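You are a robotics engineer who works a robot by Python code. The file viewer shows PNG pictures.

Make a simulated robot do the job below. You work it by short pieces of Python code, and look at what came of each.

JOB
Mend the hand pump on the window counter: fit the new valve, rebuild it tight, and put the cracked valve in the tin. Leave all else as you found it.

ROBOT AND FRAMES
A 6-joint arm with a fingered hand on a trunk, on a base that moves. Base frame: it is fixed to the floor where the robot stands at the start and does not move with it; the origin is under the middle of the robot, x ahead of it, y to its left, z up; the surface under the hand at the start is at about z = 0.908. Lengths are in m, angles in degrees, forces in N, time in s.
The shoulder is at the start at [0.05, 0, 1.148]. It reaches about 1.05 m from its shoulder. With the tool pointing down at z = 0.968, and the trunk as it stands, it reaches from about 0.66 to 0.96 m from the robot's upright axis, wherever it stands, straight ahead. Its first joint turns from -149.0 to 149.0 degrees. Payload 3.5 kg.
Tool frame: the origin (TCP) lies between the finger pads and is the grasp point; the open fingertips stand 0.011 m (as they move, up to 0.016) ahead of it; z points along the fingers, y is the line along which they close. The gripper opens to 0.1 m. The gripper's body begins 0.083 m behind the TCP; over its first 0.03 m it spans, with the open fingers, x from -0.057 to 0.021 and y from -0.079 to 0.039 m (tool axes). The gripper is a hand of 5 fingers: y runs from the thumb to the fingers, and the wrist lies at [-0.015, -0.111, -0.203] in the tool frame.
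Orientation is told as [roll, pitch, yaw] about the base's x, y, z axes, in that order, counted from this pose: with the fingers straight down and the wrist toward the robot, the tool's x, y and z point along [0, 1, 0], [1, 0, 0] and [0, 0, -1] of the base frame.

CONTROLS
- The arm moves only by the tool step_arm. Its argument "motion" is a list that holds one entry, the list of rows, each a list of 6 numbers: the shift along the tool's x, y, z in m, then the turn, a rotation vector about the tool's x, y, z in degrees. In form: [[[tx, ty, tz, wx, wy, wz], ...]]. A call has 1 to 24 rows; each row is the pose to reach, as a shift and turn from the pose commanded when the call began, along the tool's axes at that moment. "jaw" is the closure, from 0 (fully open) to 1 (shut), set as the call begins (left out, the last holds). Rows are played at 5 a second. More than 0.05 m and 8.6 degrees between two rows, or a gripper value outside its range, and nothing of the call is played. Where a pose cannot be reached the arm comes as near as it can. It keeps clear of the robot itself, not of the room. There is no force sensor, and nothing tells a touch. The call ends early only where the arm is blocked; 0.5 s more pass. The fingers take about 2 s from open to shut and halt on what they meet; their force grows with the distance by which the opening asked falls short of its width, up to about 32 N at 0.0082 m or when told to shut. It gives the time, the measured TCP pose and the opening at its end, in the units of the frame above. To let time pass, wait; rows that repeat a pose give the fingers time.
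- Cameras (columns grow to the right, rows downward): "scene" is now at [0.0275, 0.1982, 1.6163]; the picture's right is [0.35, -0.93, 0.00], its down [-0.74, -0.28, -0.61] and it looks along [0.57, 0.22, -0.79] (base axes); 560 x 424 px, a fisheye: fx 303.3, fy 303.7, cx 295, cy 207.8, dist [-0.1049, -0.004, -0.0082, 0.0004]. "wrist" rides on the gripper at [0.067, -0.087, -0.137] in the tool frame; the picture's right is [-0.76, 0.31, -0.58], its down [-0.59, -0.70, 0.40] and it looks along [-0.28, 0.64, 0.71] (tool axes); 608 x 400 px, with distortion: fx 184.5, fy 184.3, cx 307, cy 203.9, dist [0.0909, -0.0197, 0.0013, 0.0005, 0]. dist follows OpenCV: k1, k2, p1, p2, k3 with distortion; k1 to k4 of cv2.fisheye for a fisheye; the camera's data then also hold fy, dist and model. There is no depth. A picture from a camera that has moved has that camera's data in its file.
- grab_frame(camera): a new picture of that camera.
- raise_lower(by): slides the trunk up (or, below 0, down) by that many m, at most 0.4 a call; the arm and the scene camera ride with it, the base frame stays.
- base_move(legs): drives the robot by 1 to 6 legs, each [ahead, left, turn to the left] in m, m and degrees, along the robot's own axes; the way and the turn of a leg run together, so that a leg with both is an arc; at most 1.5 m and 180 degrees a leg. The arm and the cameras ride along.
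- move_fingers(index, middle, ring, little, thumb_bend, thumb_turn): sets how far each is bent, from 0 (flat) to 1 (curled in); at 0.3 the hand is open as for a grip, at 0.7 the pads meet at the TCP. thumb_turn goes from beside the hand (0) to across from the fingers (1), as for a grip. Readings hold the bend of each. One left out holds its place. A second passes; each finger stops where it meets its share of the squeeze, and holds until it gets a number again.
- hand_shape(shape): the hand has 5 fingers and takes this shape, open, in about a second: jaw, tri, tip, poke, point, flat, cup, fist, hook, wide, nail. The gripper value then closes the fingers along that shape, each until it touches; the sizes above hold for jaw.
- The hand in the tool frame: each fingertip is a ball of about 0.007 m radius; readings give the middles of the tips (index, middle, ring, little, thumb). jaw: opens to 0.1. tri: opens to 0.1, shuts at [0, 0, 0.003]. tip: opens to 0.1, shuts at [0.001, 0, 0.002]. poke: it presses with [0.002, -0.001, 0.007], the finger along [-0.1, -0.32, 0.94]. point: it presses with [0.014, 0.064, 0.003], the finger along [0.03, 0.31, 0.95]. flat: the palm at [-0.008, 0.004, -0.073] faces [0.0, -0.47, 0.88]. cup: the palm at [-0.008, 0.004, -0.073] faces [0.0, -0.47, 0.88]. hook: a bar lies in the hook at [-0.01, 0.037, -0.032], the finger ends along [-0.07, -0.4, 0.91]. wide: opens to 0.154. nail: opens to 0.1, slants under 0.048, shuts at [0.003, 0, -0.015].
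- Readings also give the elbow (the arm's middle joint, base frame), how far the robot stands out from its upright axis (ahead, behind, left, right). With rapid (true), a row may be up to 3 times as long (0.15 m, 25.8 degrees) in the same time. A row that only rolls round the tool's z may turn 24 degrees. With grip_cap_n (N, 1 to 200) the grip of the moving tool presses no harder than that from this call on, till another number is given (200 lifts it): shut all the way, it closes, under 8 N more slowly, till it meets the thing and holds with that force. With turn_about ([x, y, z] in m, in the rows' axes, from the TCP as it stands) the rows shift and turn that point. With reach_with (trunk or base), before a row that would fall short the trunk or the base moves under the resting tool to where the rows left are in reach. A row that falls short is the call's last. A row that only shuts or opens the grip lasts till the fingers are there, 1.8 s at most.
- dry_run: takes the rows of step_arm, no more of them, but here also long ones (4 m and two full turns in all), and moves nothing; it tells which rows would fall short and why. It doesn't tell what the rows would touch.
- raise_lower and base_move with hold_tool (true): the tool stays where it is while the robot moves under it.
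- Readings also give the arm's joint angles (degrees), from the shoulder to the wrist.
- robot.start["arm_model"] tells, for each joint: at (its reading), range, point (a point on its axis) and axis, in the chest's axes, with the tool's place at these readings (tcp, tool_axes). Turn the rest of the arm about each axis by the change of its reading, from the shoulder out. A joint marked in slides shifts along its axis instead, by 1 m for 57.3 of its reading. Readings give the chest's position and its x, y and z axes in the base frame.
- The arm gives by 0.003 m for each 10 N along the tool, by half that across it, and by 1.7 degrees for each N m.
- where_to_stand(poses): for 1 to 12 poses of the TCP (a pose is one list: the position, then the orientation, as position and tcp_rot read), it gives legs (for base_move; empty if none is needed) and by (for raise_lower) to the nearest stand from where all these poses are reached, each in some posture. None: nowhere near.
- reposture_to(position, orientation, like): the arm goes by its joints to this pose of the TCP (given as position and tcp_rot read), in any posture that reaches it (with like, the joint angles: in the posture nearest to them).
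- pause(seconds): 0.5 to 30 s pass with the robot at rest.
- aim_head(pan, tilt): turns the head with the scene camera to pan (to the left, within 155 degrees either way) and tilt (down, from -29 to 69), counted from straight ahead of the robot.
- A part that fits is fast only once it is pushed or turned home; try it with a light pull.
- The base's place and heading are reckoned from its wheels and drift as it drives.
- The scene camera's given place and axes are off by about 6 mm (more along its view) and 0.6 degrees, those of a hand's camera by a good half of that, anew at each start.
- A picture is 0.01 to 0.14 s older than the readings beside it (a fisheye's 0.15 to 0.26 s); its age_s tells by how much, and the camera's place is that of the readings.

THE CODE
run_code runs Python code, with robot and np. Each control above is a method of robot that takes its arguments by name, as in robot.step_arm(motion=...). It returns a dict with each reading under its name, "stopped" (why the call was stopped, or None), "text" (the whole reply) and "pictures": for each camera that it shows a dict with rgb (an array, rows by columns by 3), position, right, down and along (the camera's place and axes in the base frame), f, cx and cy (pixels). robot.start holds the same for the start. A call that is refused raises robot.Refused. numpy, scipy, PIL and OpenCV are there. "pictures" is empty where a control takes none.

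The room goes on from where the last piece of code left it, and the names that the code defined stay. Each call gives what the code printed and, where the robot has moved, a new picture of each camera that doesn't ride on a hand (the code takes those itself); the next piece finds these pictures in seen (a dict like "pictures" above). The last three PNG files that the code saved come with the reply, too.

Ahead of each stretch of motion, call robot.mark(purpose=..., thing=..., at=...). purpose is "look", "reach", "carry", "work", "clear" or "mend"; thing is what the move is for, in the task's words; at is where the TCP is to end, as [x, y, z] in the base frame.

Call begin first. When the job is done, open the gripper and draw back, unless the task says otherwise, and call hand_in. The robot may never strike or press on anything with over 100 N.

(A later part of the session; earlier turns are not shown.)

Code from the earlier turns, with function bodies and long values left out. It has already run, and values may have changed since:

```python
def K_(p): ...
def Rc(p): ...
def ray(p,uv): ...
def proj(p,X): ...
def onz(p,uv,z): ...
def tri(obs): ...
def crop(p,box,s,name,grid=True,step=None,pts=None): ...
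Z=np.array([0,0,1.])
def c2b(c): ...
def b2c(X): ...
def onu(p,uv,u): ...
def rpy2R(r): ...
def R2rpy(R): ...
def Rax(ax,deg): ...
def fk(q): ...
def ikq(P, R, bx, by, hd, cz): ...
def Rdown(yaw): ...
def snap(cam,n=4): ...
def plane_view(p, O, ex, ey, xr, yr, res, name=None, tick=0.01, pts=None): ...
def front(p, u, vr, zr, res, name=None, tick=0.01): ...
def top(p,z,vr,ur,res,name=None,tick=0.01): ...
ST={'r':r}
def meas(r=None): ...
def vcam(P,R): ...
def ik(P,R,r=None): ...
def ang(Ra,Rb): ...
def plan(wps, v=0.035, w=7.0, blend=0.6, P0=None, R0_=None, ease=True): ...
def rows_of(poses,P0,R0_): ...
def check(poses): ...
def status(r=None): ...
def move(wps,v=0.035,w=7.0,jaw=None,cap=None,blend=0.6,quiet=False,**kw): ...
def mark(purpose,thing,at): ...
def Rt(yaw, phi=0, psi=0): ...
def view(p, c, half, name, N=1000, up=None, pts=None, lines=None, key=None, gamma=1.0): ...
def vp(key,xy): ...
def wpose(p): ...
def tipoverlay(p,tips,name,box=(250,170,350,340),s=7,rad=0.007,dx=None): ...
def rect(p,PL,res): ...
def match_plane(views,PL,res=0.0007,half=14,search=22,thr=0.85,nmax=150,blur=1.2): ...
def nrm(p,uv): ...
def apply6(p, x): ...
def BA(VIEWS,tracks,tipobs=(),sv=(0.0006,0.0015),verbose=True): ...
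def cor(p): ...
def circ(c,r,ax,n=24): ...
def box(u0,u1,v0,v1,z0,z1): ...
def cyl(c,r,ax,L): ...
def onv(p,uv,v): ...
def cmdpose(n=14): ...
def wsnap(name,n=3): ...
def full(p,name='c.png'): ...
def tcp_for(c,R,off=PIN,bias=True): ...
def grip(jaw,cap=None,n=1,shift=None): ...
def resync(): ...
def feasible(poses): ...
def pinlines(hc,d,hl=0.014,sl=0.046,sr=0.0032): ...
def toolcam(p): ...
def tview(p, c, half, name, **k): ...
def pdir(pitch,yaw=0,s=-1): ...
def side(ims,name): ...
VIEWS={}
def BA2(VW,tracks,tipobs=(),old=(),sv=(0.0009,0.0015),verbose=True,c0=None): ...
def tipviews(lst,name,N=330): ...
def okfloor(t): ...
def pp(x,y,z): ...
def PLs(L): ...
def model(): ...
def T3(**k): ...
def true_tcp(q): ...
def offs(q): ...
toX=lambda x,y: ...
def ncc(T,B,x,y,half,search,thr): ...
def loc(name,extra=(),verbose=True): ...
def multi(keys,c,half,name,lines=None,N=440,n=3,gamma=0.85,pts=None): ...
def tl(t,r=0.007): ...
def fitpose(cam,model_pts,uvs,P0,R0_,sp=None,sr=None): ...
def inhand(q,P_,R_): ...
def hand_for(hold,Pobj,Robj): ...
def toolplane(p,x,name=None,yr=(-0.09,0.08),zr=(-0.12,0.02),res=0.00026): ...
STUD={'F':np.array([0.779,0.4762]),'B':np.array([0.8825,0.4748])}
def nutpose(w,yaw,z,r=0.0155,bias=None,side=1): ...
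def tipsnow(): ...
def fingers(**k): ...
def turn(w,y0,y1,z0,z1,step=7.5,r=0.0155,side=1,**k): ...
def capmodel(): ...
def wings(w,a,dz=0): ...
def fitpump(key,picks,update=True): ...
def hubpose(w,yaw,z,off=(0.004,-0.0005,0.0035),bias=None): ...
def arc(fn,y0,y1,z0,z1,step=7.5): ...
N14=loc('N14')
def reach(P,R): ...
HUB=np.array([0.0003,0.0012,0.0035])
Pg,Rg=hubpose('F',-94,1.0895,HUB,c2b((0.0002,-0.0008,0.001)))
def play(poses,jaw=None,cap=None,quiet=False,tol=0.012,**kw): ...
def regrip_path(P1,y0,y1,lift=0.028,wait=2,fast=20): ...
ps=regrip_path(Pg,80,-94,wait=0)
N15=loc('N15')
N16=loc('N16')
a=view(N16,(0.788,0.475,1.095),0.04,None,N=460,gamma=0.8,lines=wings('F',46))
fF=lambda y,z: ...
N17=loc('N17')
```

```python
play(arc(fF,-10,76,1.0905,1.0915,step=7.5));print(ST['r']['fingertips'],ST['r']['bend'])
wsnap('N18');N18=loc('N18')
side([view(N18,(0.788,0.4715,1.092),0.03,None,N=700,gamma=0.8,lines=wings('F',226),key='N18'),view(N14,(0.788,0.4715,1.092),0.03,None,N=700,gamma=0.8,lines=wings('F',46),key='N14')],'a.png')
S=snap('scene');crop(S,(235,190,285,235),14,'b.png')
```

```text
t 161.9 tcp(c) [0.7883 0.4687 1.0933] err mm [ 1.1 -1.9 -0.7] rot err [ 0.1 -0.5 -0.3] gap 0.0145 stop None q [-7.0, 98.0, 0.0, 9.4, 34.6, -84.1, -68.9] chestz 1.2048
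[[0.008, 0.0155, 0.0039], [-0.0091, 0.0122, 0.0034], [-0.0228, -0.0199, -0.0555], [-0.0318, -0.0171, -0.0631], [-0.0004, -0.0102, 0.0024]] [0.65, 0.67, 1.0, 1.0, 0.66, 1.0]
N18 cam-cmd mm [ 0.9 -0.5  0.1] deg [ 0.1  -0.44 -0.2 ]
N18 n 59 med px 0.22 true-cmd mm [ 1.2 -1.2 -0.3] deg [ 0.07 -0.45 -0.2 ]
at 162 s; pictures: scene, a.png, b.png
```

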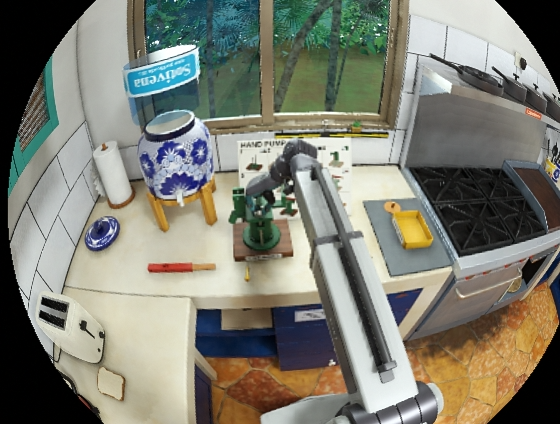

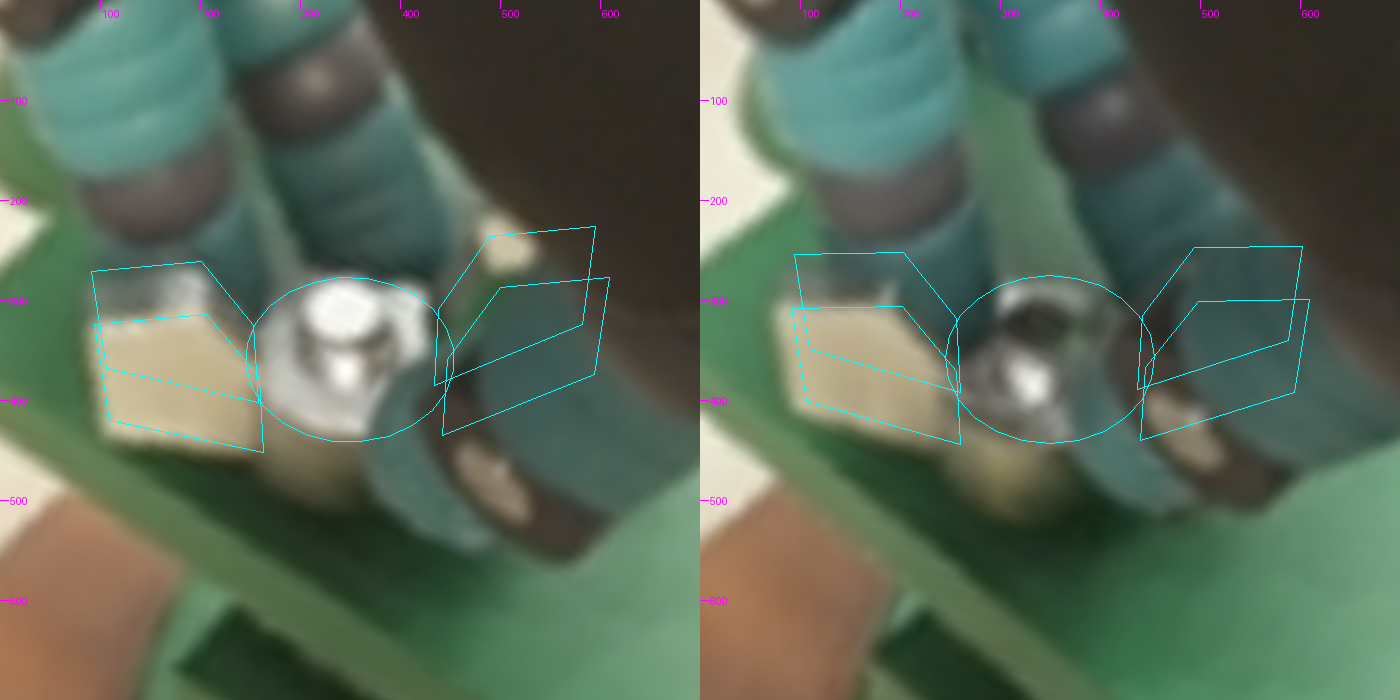

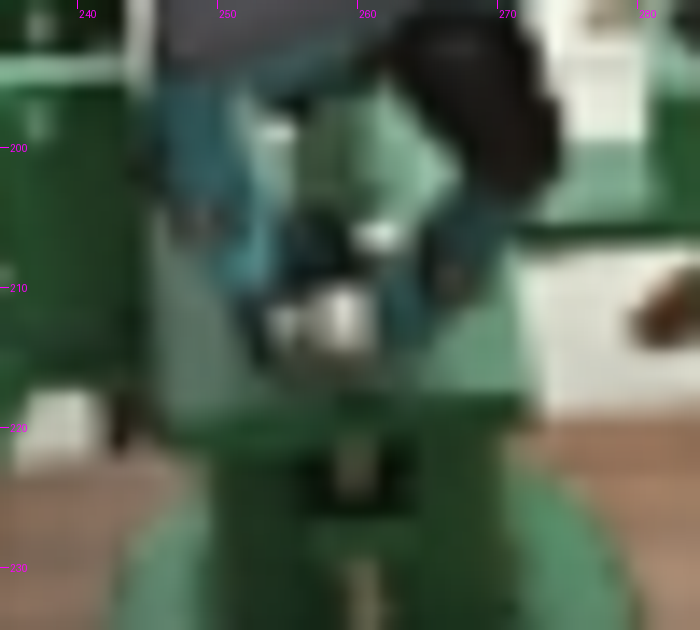

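```python
P0=ST['P'].copy()
move([(P0+Z*0.005,None)],v=0.002);print(ST['r']['fingertips'],ST['r']['bend'])
wsnap('N19');N19=loc('N19')
side([view(N18,(0.788,0.4715,1.092),0.03,None,N=700,gamma=0.8,lines=wings('F',228),key='N18'),view(N19,(0.788,0.4715,1.092),0.03,None,N=700,gamma=0.8,lines=wings('F',228),key='N19')],'a.png')
```

```text
t 163.2 tcp(c) [0.7886 0.4699 1.0986] err mm [ 1.4 -0.7 -0.4] rot err [-0.  -0.2 -0.4] gap 0.0127 stop None q [-7.1, 98.5, 0.0, 9.6, 34.5, -84.7, -68.4] chestz 1.2049
[[0.0083, 0.0139, 0.0024], [-0.0093, 0.0089, 0.0017], [-0.0228, -0.0199, -0.0555], [-0.0318, -0.0171, -0.0631], [-0.0008, -0.0051, 0.0005]] [0.65, 0.7, 1.0, 1.0, 0.76, 1.0]
N19 cam-cmd mm [2.7 0.2 1.1] deg [ 0.03 -0.15 -0.18]
N19 n 67 med px 0.23 true-cmd mm [ 2.  -0.9  0.1] deg [ 0.02 -0.1  -0.22]
at 163 s; pictures: scene, a.png
```

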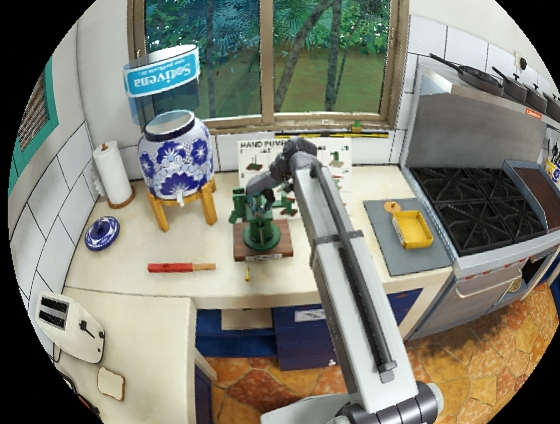

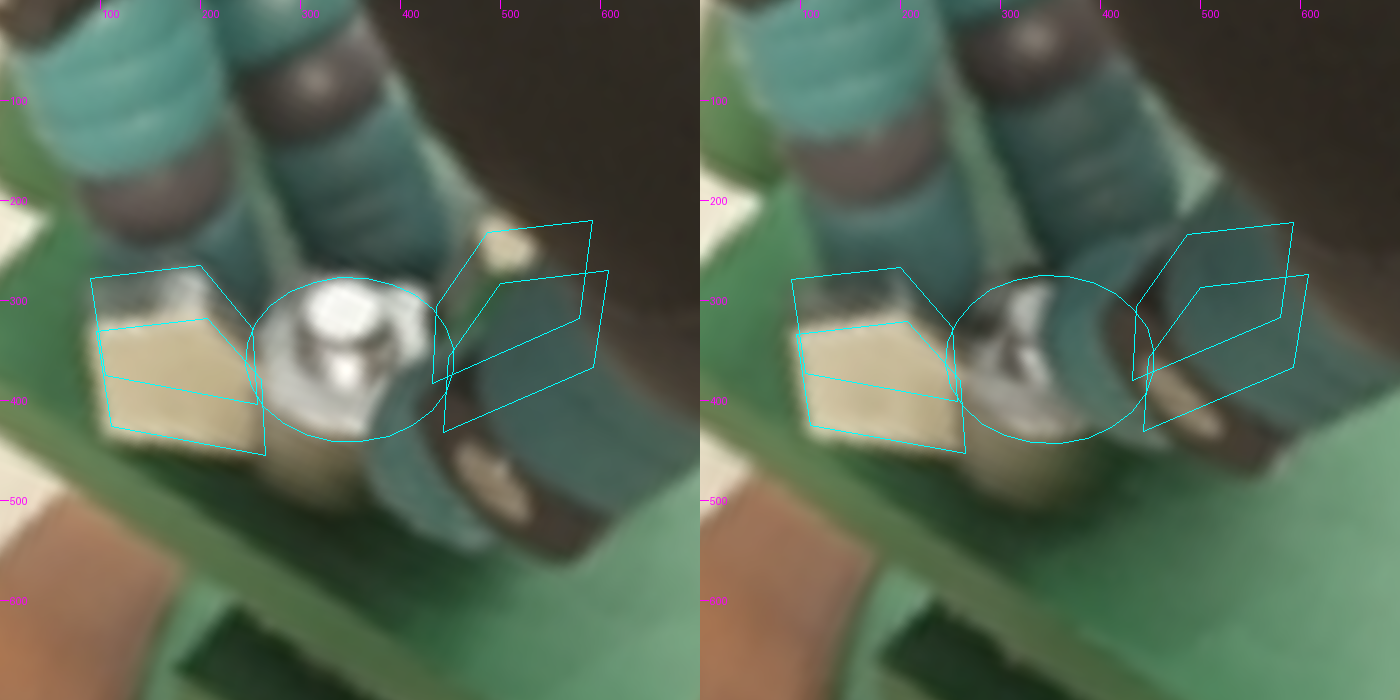

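```python
Pg,Rg=hubpose('F',-94,1.0885,HUB,c2b((0.0007,-0.0003,0.0018)))
mark('reach','front wing nut, fresh grip',Pg)
ps=regrip_path(Pg,76,-94,wait=2);print(check(ps))
play(ps,jaw=0.66);print(ST['r']['fingertips'])
wsnap('N20');N20=loc('N20')
multi(['N15','N20'],(0.788,0.4715,1.092),0.03,'a.png',wings('F',46),N=700)
```

```text
rows 17; pan -26..-7 lift 97..102 slide 5.3..13.3 r4 -37..34 pitch -113..-65 r6 -69..109
t 167.6 tcp(c) [0.7873 0.4748 1.0902] err mm [0.2 1.8 0. ] rot err [ 0.1 -0.   0.1] gap 0.0336 stop None q [-25.6, 97.1, 0.0, 13.4, -34.8, -112.7, 109.5] chestz 1.2054
[[0.0095, 0.0235, 0.0036], [-0.0084, 0.024, 0.0042], [-0.0236, -0.0169, -0.0405], [-0.0328, -0.016, -0.0485], [0.0, -0.0255, 0.003]]
N20 cam-cmd mm [1.1 1.1 0.6] deg [-0.11 -0.07  0.19]
N20 n 197 med px 0.17 true-cmd mm [ 1.2 -0.2  1.3] deg [-0.1   0.06  0.21]
at 168 s; pictures: scene, a.png
```

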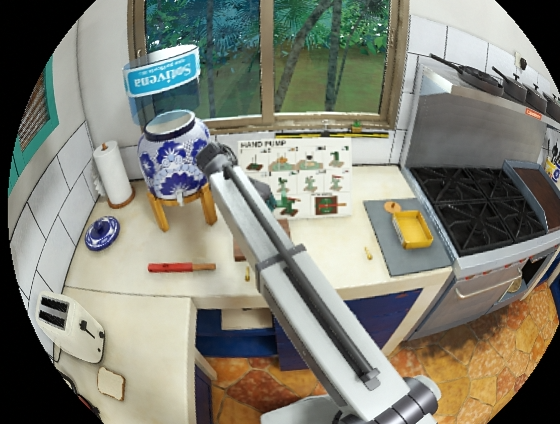

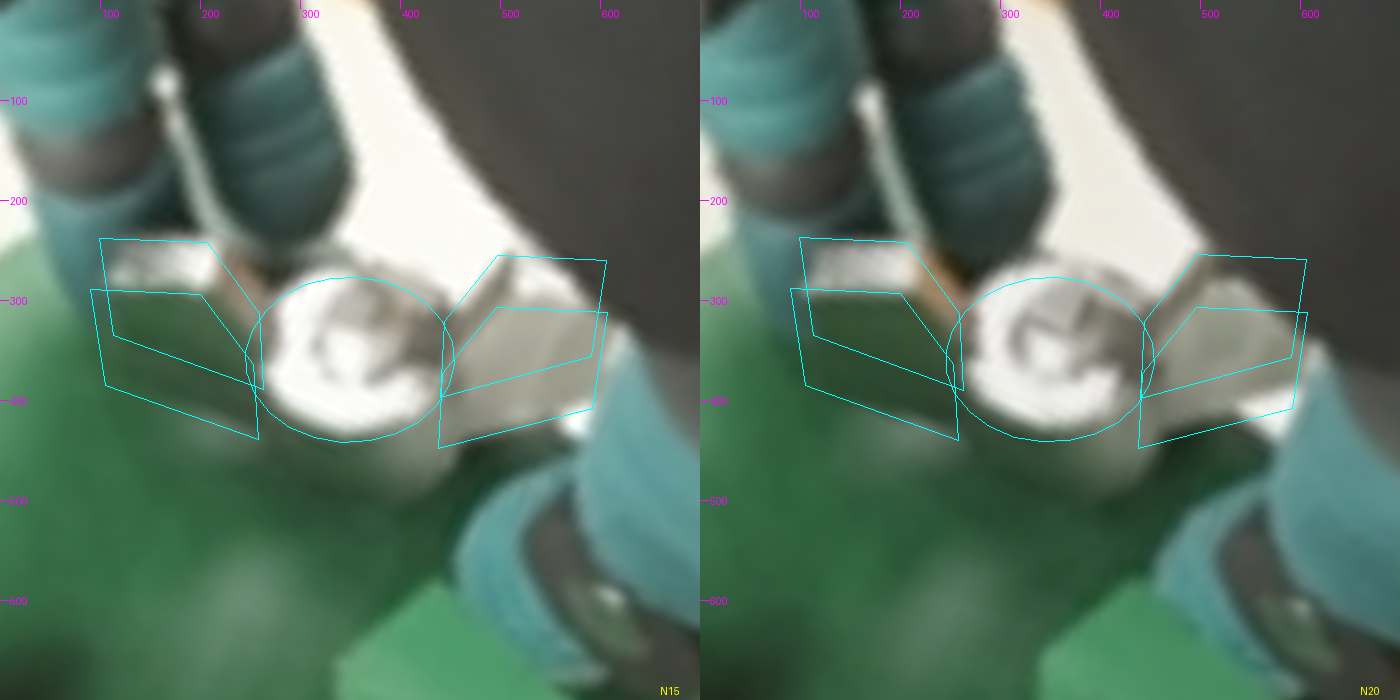

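```python
mark('work','unscrew the front wing nut',hubpose('F',20,1.092,HUB)[0])
grip(1.0,12)
BN=c2b((0.0008,-0.0003,0.0014))
play(arc(fF,-94,-30,1.0881,1.0915,step=7));print(ST['r']['fingertips'],ST['r']['bend'])
wsnap('N21');N21=loc('N21')
side([view(N21,(0.788,0.4715,1.092),0.03,None,N=700,gamma=0.7,lines=wings('F',120),key='N21'),view(N17,(0.788,0.4715,1.092),0.03,None,N=700,gamma=0.7,lines=wings('F',140),key='N17')],'a.png')
```

```text
t 169.5 tcp(c) [0.7875 0.474  1.0889] err mm [ 0.4  1.  -1.3] rot err [ 0.2 -0.  -0. ] gap 0.0123 stop None q [-25.6, 97.0, 0.0, 13.3, -34.7, -112.7, 109.5] chestz 1.2054
tips [[0.0087, 0.0141, 0.0043], [-0.0082, 0.0107, 0.0032], [-0.0231, -0.018, -0.0463], [-0.0325, -0.0174, -0.0559], [-0.0005, -0.0116, 0.0016]] bend [0.64, 0.67, 0.97, 1.0, 0.65, 1.0]
t 172.2 tcp(c) [0.7864 0.4737 1.0897] err mm [ 0.4  1.6 -3.9] rot err [ 0.1  0.2 -0.3] gap 0.0117 stop None q [-23.4, 98.6, 0.0, 6.7, -29.4, -76.3, 54.2] chestz 1.2053
[[0.0079, 0.0123, 0.0035], [-0.0083, 0.0105, 0.0038], [-0.024, -0.0192, -0.0553], [-0.0324, -0.0167, -0.0625], [-0.0005, -0.013, 0.0019]] [0.66, 0.67, 1.0, 1.0, 0.66, 1.0]
N21 cam-cmd mm [ 1.8 -0.3 -1.3] deg [-0.1   0.1  -0.08]
N21 n 230 med px 0.12 true-cmd mm [ 0.4 -0.6 -1.3] deg [-0.08  0.14 -0.39]
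at 172 s; pictures: scene, a.png
```

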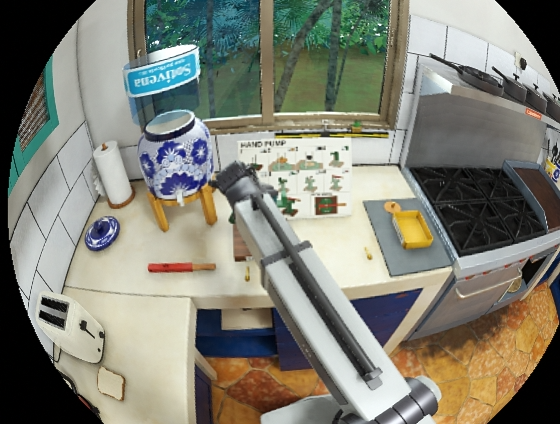

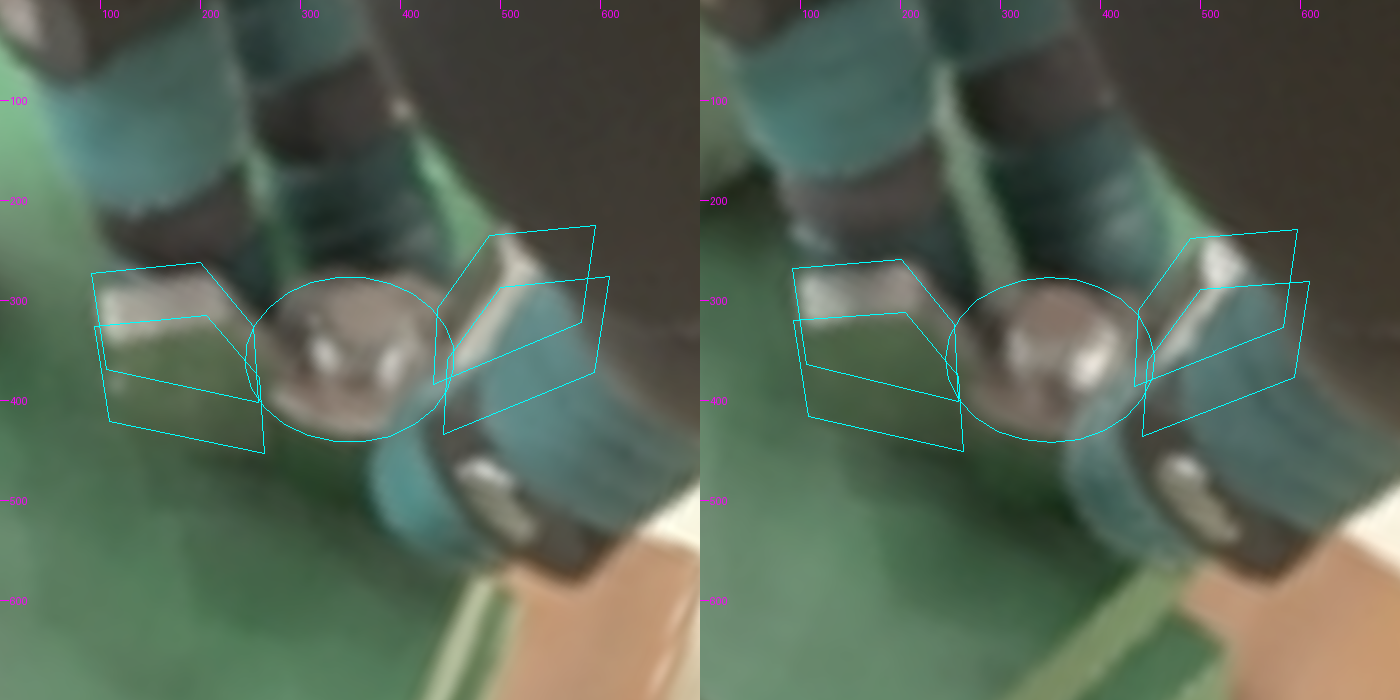

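```python
play(arc(fF,-30,75,1.0915,1.0912,step=7.5));print(ST['r']['fingertips'],ST['r']['bend'])
wsnap('N22');N22=loc('N22')
multi(['N18','N22'],(0.788,0.4715,1.092),0.03,'a.png',wings('F',48),N=700,gamma=0.8)
```

```text
t 175.8 tcp(c) [0.7885 0.4698 1.093 ] err mm [ 1.3 -0.8 -0.3] rot err [ 0.2 -0.3 -0.3] gap 0.0111 stop None q [-7.0, 98.0, 0.0, 9.3, 34.6, -83.5, -68.1] chestz 1.2054
[[0.0078, 0.0143, 0.004], [-0.01, 0.0098, 0.0025], [-0.0236, -0.0194, -0.0558], [-0.0324, -0.0171, -0.0636], [0.0001, -0.0106, 0.0019]] [0.64, 0.68, 1.0, 1.0, 0.66, 1.0]
N22 cam-cmd mm [ 1.1 -0.3  0.1] deg [ 0.38 -0.31 -0.1 ]
N22 n 58 med px 0.28 true-cmd mm [ 1.5 -0.6 -0.4] deg [ 0.35 -0.31 -0.09]
at 176 s; pictures: scene, a.png
```

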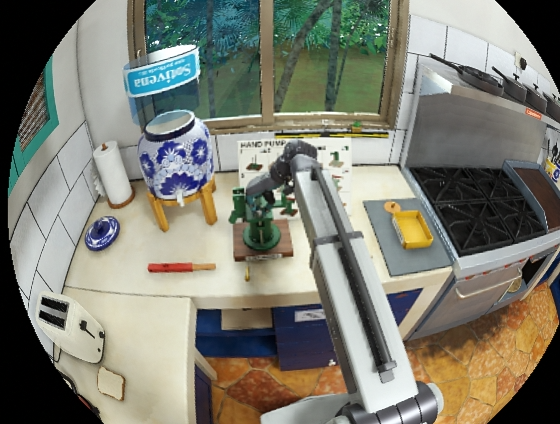

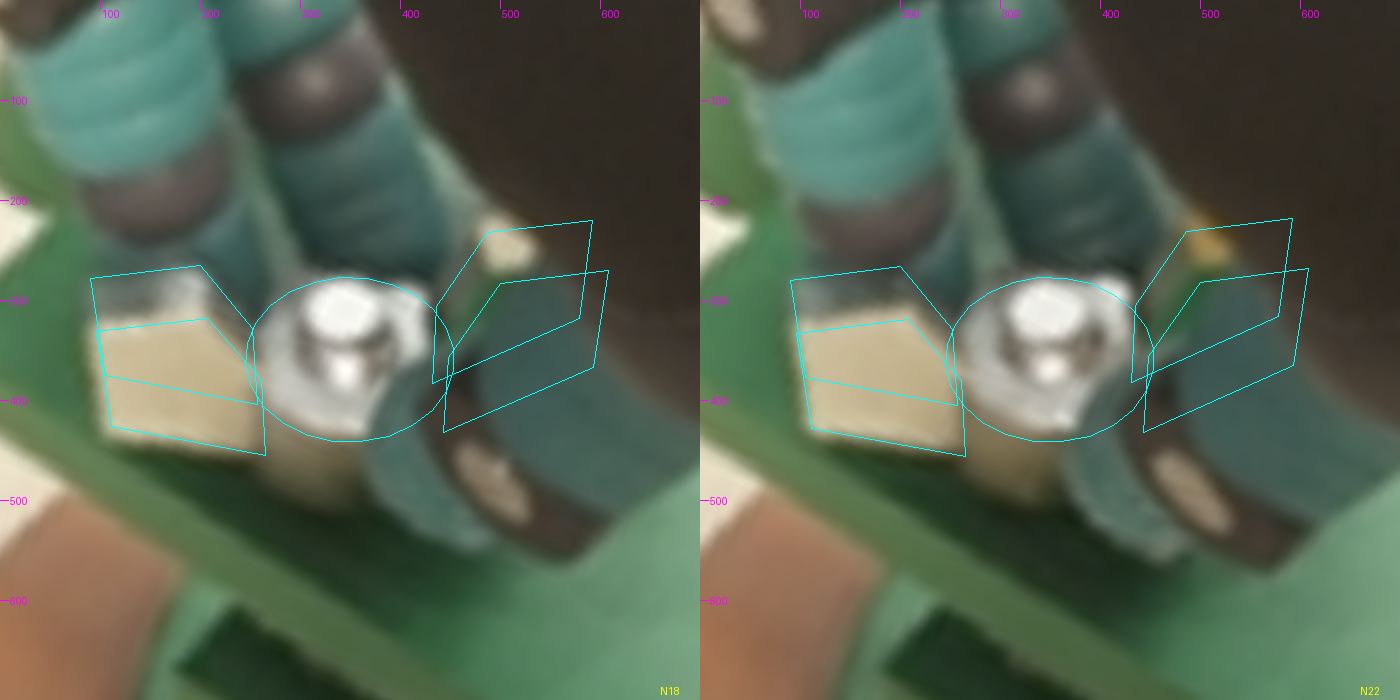

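```python
def stroke_ccw(w,tag,pull=0.003,yend=75,zlo=1.0878,y0=None):
    fn=lambda y,z: hubpose(w,y,z,HUB)
    Pg,Rg=hubpose(w,-94,zlo+0.0004,HUB,c2b((0.0007,-0.0003,0.0018)))
    mark('reach','front wing nut, fresh grip',Pg)
    play(regrip_path(Pg,75 if y0 is None else y0,-94,wait=2),jaw=0.66)
    wsnap(tag+'a');loc(tag+'a')
    mark('work','unscrew the front wing nut',fn(yend,zlo)[0])
    grip(1.0,12)
    ps=arc(fn,-94,yend,zlo,zlo,step=8.2);n=len(ps)
    ps=[(P+Z*pull*np.clip((i/n-0.5)*2.5,0,1),R) for i,(P,R) in enumerate(ps)]
    play(ps);print(ST['r']['fingertips'])
    wsnap(tag+'b');loc(tag+'b')
stroke_ccw('F','N23')
multi(['N20','N23a','N22','N23b'],(0.788,0.4715,1.092),0.03,'a.png',wings('F',48),N=550,n=2,gamma=0.8)
```

```text
t 180.5 tcp(c) [0.7865 0.4732 1.0923] err mm [-0.6  0.1  2.4] rot err [0. 0. 0.] gap 0.0319 stop None q [-25.6, 97.1, 0.0, 13.2, -34.8, -112.6, 109.4] chestz 1.2055
N23a cam-cmd mm [-0.6  0.3  1. ] deg [ 0.06 -0.13  0.37]
N23a n 196 med px 0.17 true-cmd mm [-0.4 -1.3  2.1] deg [-0.06 -0.06  0.32]
t 182.2 tcp(c) [0.7863 0.4738 1.0902] err mm [-0.8  0.7  0.3] rot err [0.1 0.1 0. ] gap 0.0113 stop None q [-25.6, 97.1, 0.0, 13.2, -34.8, -112.6, 109.4] chestz 1.2054
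tips [[0.0078, 0.0126, 0.0026], [-0.0077, 0.0092, 0.0035], [-0.0241, -0.0184, -0.0464], [-0.0324, -0.0176, -0.056], [0.0014, -0.0136, 0.0027]] bend [0.66, 0.69, 0.97, 1.0, 0.65, 1.0]
t 187.2 tcp(c) [0.7885 0.4685 1.0916] err mm [ 1.3 -2.  -1.3] rot err [ 0.5 -0.4 -0.5] gap 0.0102 stop None q [-7.1, 97.9, 0.0, 9.3, 34.6, -83.2, -68.0] chestz 1.2047
[[0.0088, 0.0137, 0.0041], [-0.0094, 0.009, 0.0043], [-0.023, -0.0196, -0.0542], [-0.0312, -0.0169, -0.0636], [0.0006, -0.0121, 0.0018]]
N23b cam-cmd mm [ 2.8  1.  -1.4] deg [ 0.48 -0.4  -0.33]
N23b n 53 med px 0.27 true-cmd mm [ 2.4 -0.9 -0.4] deg [ 0.45 -0.43 -0.41]
at 187 s; pictures: scene, a.png
```

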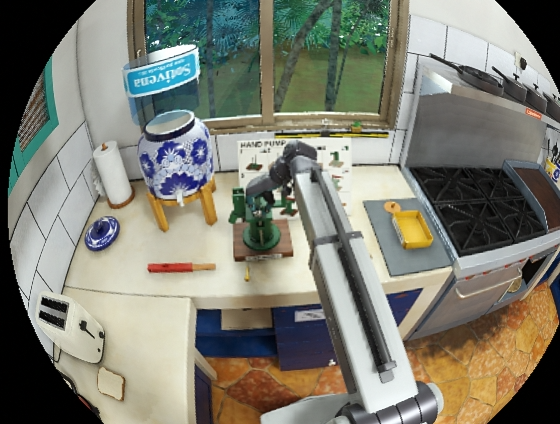

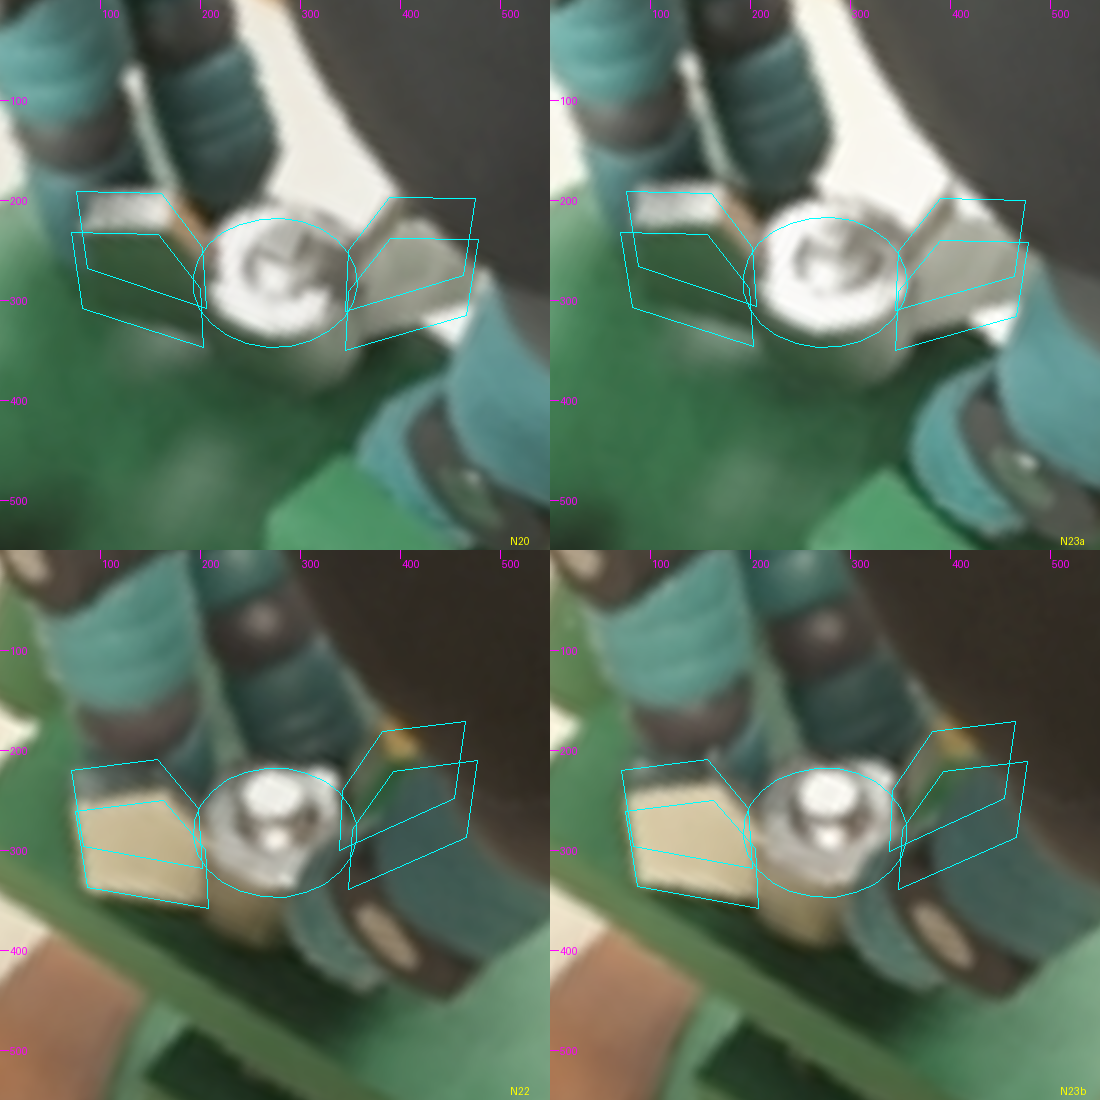

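```python
stroke_ccw('F','N24',zlo=1.0882,pull=0.0035)
multi(['N23a','N24a','N23b','N24b'],(0.788,0.4715,1.092),0.03,'a.png',wings('F',48),N=550,n=2,gamma=0.8)
```

```text
t 192.1 tcp(c) [0.7886 0.473  1.0903] err mm [ 1.6 -0.   0. ] rot err [-0.  -0.2 -0. ] gap 0.0363 stop None q [-25.6, 97.1, 0.0, 13.3, -34.8, -112.6, 109.5] chestz 1.2057
N24a cam-cmd mm [ 2.3 -0.6  1. ] deg [-0.04 -0.13  0.1 ]
N24a n 198 med px 0.17 true-cmd mm [ 1.3 -1.   1.5] deg [-0.08 -0.02  0.15]
t 193.8 tcp(c) [0.7885 0.4735 1.0903] err mm [1.4 0.5 0. ] rot err [ 0.1 -0.2 -0. ] gap 0.0174 stop None q [-25.6, 97.1, 0.0, 13.3, -34.7, -112.6, 109.5] chestz 1.2057
tips [[0.0087, 0.0198, 0.0041], [-0.0092, 0.0142, 0.0039], [-0.0236, -0.0164, -0.0418], [-0.033, -0.016, -0.0488], [0.0006, -0.0143, 0.0035]] bend [0.6, 0.65, 0.94, 0.96, 0.64, 1.0]
t 198.8 tcp(c) [0.7876 0.4689 1.0933] err mm [ 0.4 -1.6 -0.5] rot err [-0.1 -0.2  0. ] gap 0.0142 stop None q [-7.1, 98.0, 0.0, 9.4, 34.3, -83.9, -68.2] chestz 1.2064
[[0.0084, 0.015, 0.0029], [-0.0093, 0.0113, 0.0025], [-0.0229, -0.0197, -0.0549], [-0.0317, -0.019, -0.063], [-0.0015, -0.0114, 0.0021]]
N24b cam-cmd mm [ 1.4 -0.4 -2.2] deg [-0.13 -0.11  0.19]
N24b n 53 med px 0.26 true-cmd mm [ 1.5 -1.4 -1.7] deg [-0.09 -0.12  0.11]
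at 199 s; pictures: scene, a.png
```

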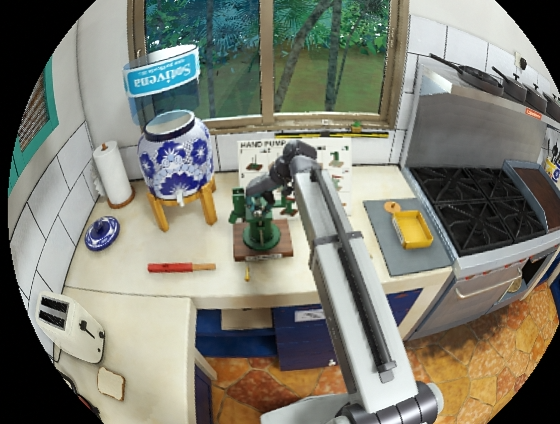

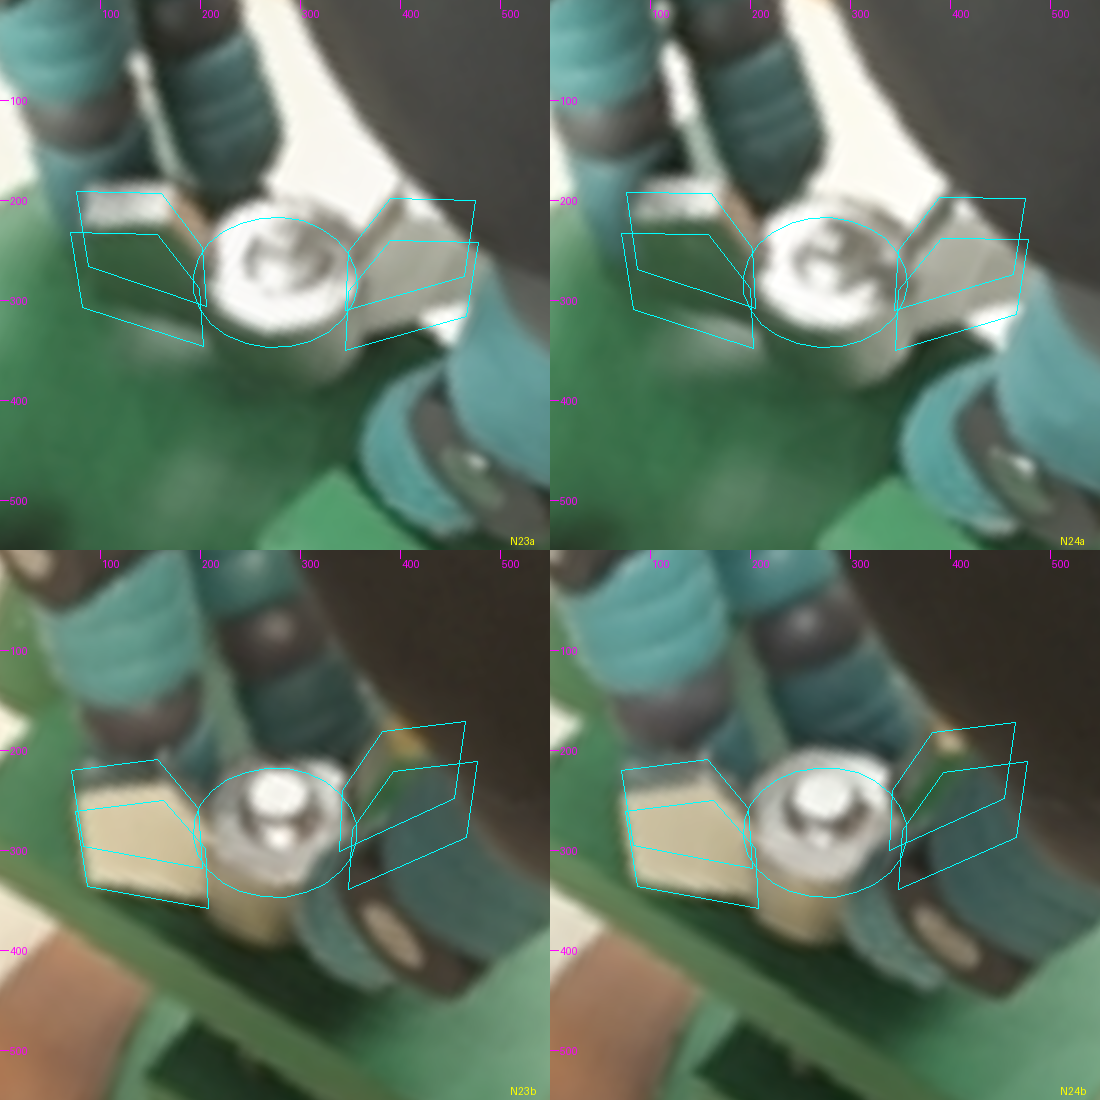

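```python
import inspect
status()
print(list(VIEWS.keys())[-20:])
```

```text
t 198.8 tcp(c) [0.7876 0.4689 1.0933] err mm [ 0.4 -1.6 -0.5] rot err [-0.1 -0.2  0. ] gap 0.0142 stop None q [-7.1, 98.0, 0.0, 9.4, 34.3, -83.9, -68.2] chestz 1.2064
['N7', 'N8', 'N9', 'N10', 'N11', 'N12', 'N13', 'N14', 'N15', 'N16', 'N17', 'N18', 'N19', 'N20', 'N21', 'N22', 'N23a', 'N23b', 'N24a', 'N24b']
at 199 s; pictures: none, as the robot has not moved
```

```python
c=np.r_[STUD['F'],1.088]
multi(['N23a','N23b','N24a','N24b'],c,0.03,'a.png',N=520,n=2)
p=cor(snap('scene'));view(p,np.array([0.82,0.47,1.05]),0.16,'b.png',N=900,key='s')
```

```text
at 199 s; pictures: a.png, b.png
```

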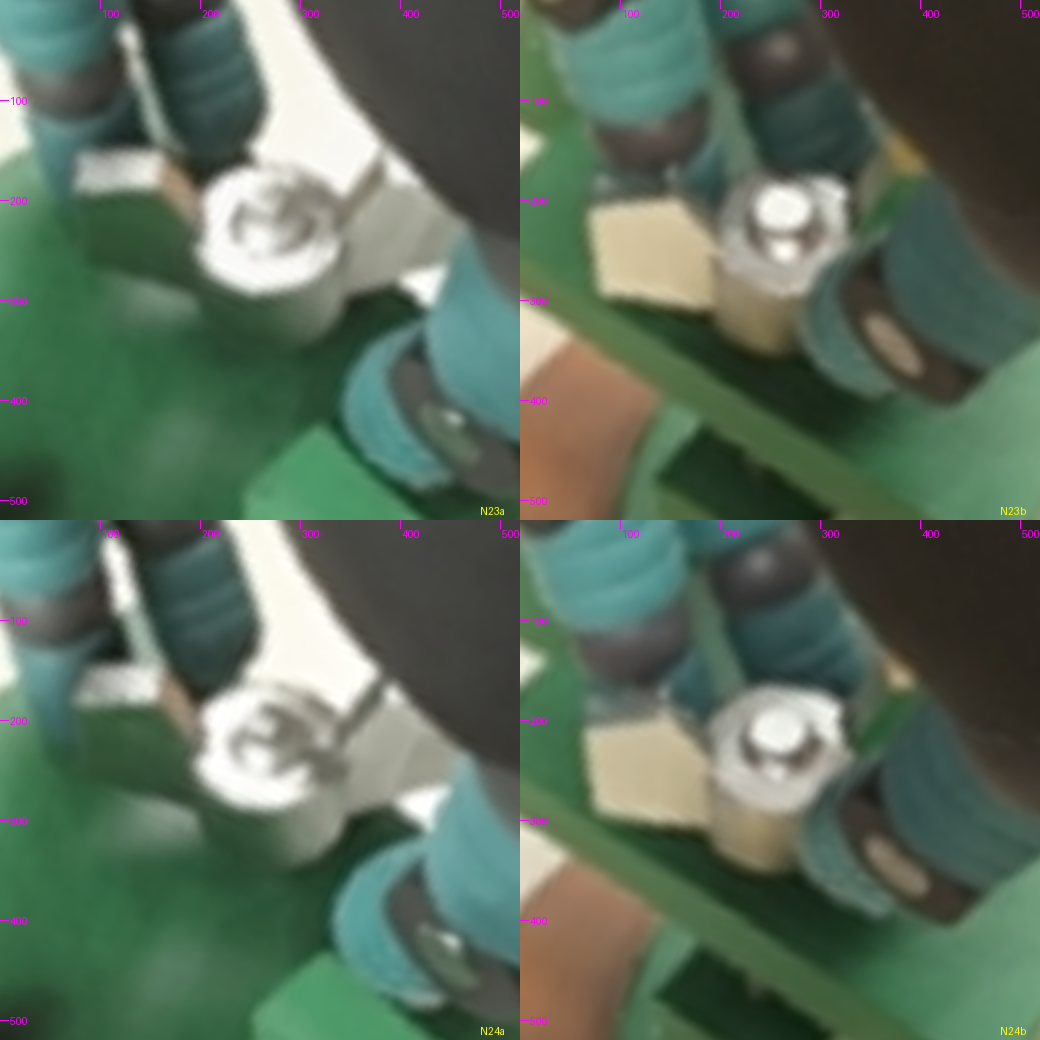

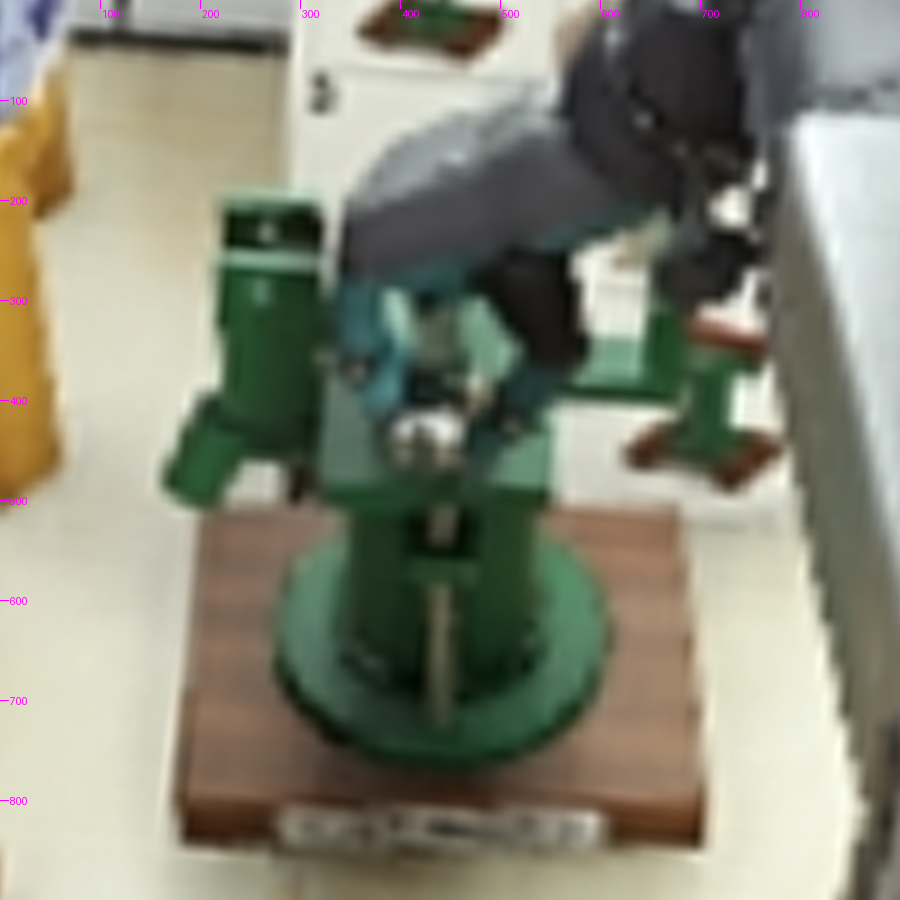

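```python
mark('work','lift the front wing nut off its stud',ST['P']+Z*0.004)
play([(ST['P']+Z*0.002,ST['R']),(ST['P']+Z*0.004,ST['R'])]);print(ST['r']['fingertips'])
wsnap('N25');loc('N25')
multi(['N22','N23b','N24b','N25'],c,0.03,'a.png',N=520,n=2,lines=[circ(np.r_[STUD['F'],1.091],0.009,(0,0,1))])
```

```text
t 199.5 tcp(c) [0.7874 0.4692 1.0951] err mm [ 0.3 -1.4 -2.7] rot err [-0.2  0.1  0.1] gap 0.0139 stop None q [-7.1, 98.2, 0.0, 9.5, 34.2, -84.3, -68.0] chestz 1.2046
[[0.0084, 0.015, 0.0029], [-0.0093, 0.0113, 0.0025], [-0.0229, -0.0197, -0.0549], [-0.0322, -0.017, -0.0636], [-0.0015, -0.0114, 0.0021]]
N25 cam-cmd mm [ 0.8 -0.8 -2.7] deg [-0.13  0.17  0.16]
N25 n 55 med px 0.26 true-cmd mm [ 1.5 -1.  -3.4] deg [-0.16  0.16  0.19]
at 200 s; pictures: scene, a.png
```

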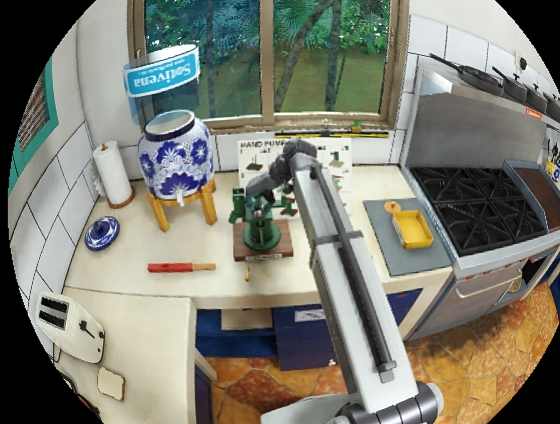

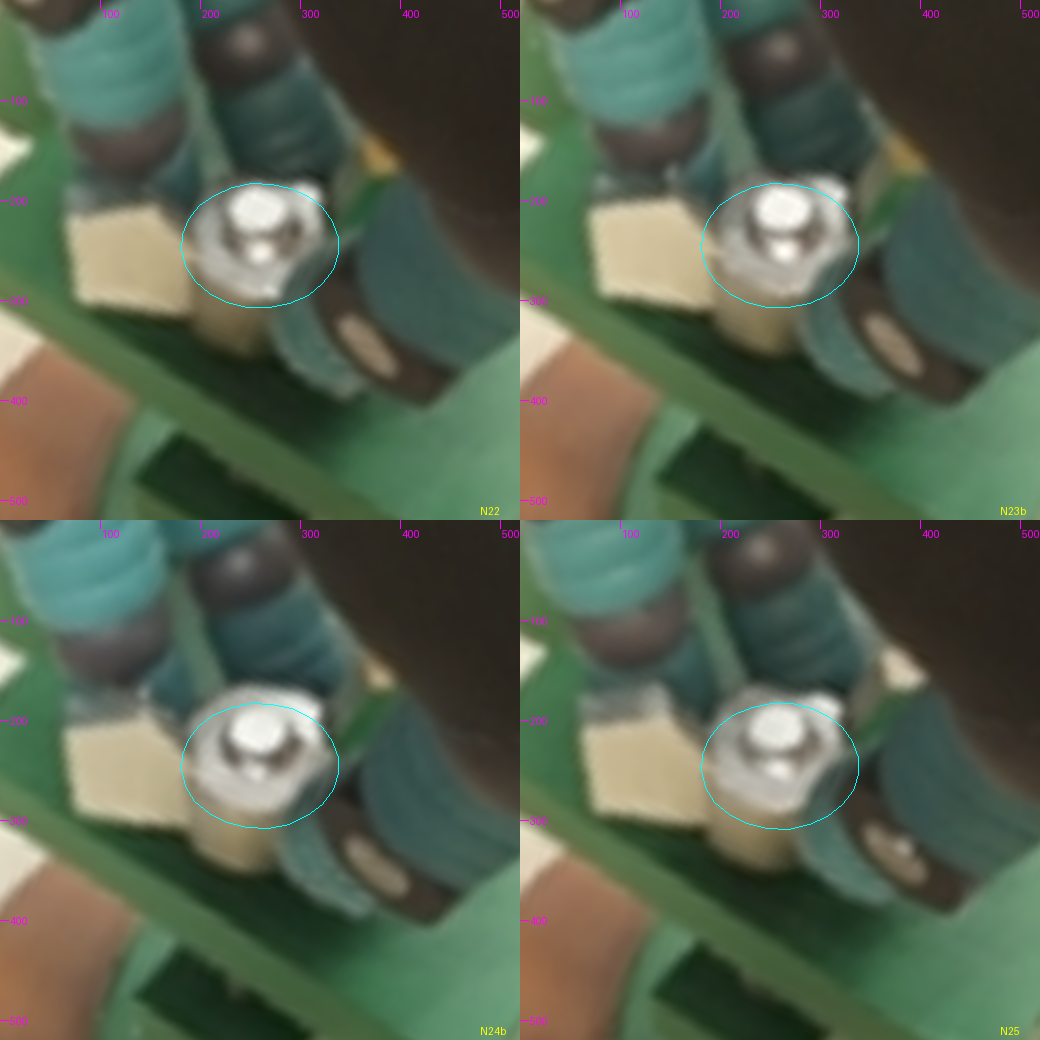

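```python
stroke_ccw('F','N26',pull=0.003,zlo=1.0892)
multi(['N24a','N26a','N24b','N26b'],c,0.03,'a.png',N=520,n=2)
```

```text
t 204.3 tcp(c) [0.7875 0.4725 1.0913] err mm [ 0.5 -0.5  0. ] rot err [0.  0.  0.2] gap 0.0365 stop None q [-25.5, 97.1, 0.0, 13.3, -34.9, -112.6, 109.3] chestz 1.2057
N26a cam-cmd mm [ 1.7 -0.5  0.1] deg [-0.15  0.01  0.19]
N26a n 197 med px 0.17 true-cmd mm [ 1.5 -1.7  0.4] deg [-0.16  0.09  0.22]
t 206.0 tcp(c) [0.7872 0.4722 1.0915] err mm [ 0.1 -0.8  0.2] rot err [0.  0.  0.2] gap 0.0155 stop None q [-25.5, 97.1, 0.0, 13.3, -34.9, -112.7, 109.3] chestz 1.2057
tips [[0.0091, 0.0166, 0.0042], [-0.009, 0.0114, 0.0042], [-0.0238, -0.0169, -0.0423], [-0.0333, -0.0153, -0.0505], [0.0009, -0.0157, 0.0021]] bend [0.63, 0.66, 0.94, 0.97, 0.63, 1.0]
t 211.0 tcp(c) [0.7886 0.4695 1.0917] err mm [ 1.4 -1.1 -2.6] rot err [ 0.3 -0.5  0.1] gap 0.0111 stop None q [-7.0, 98.0, 0.0, 9.4, 34.7, -83.6, -68.5] chestz 1.2057
[[0.008, 0.014, 0.003], [-0.0088, 0.009, 0.0043], [-0.0228, -0.0198, -0.0555], [-0.0319, -0.0174, -0.0633], [0.0011, -0.0126, 0.002]]
N26b cam-cmd mm [ 2.5 -0.9 -1.8] deg [ 0.33 -0.47  0.24]
N26b n 57 med px 0.22 true-cmd mm [ 2.2 -0.5 -1.5] deg [ 0.35 -0.49  0.26]
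at 211 s; pictures: scene, a.png
```

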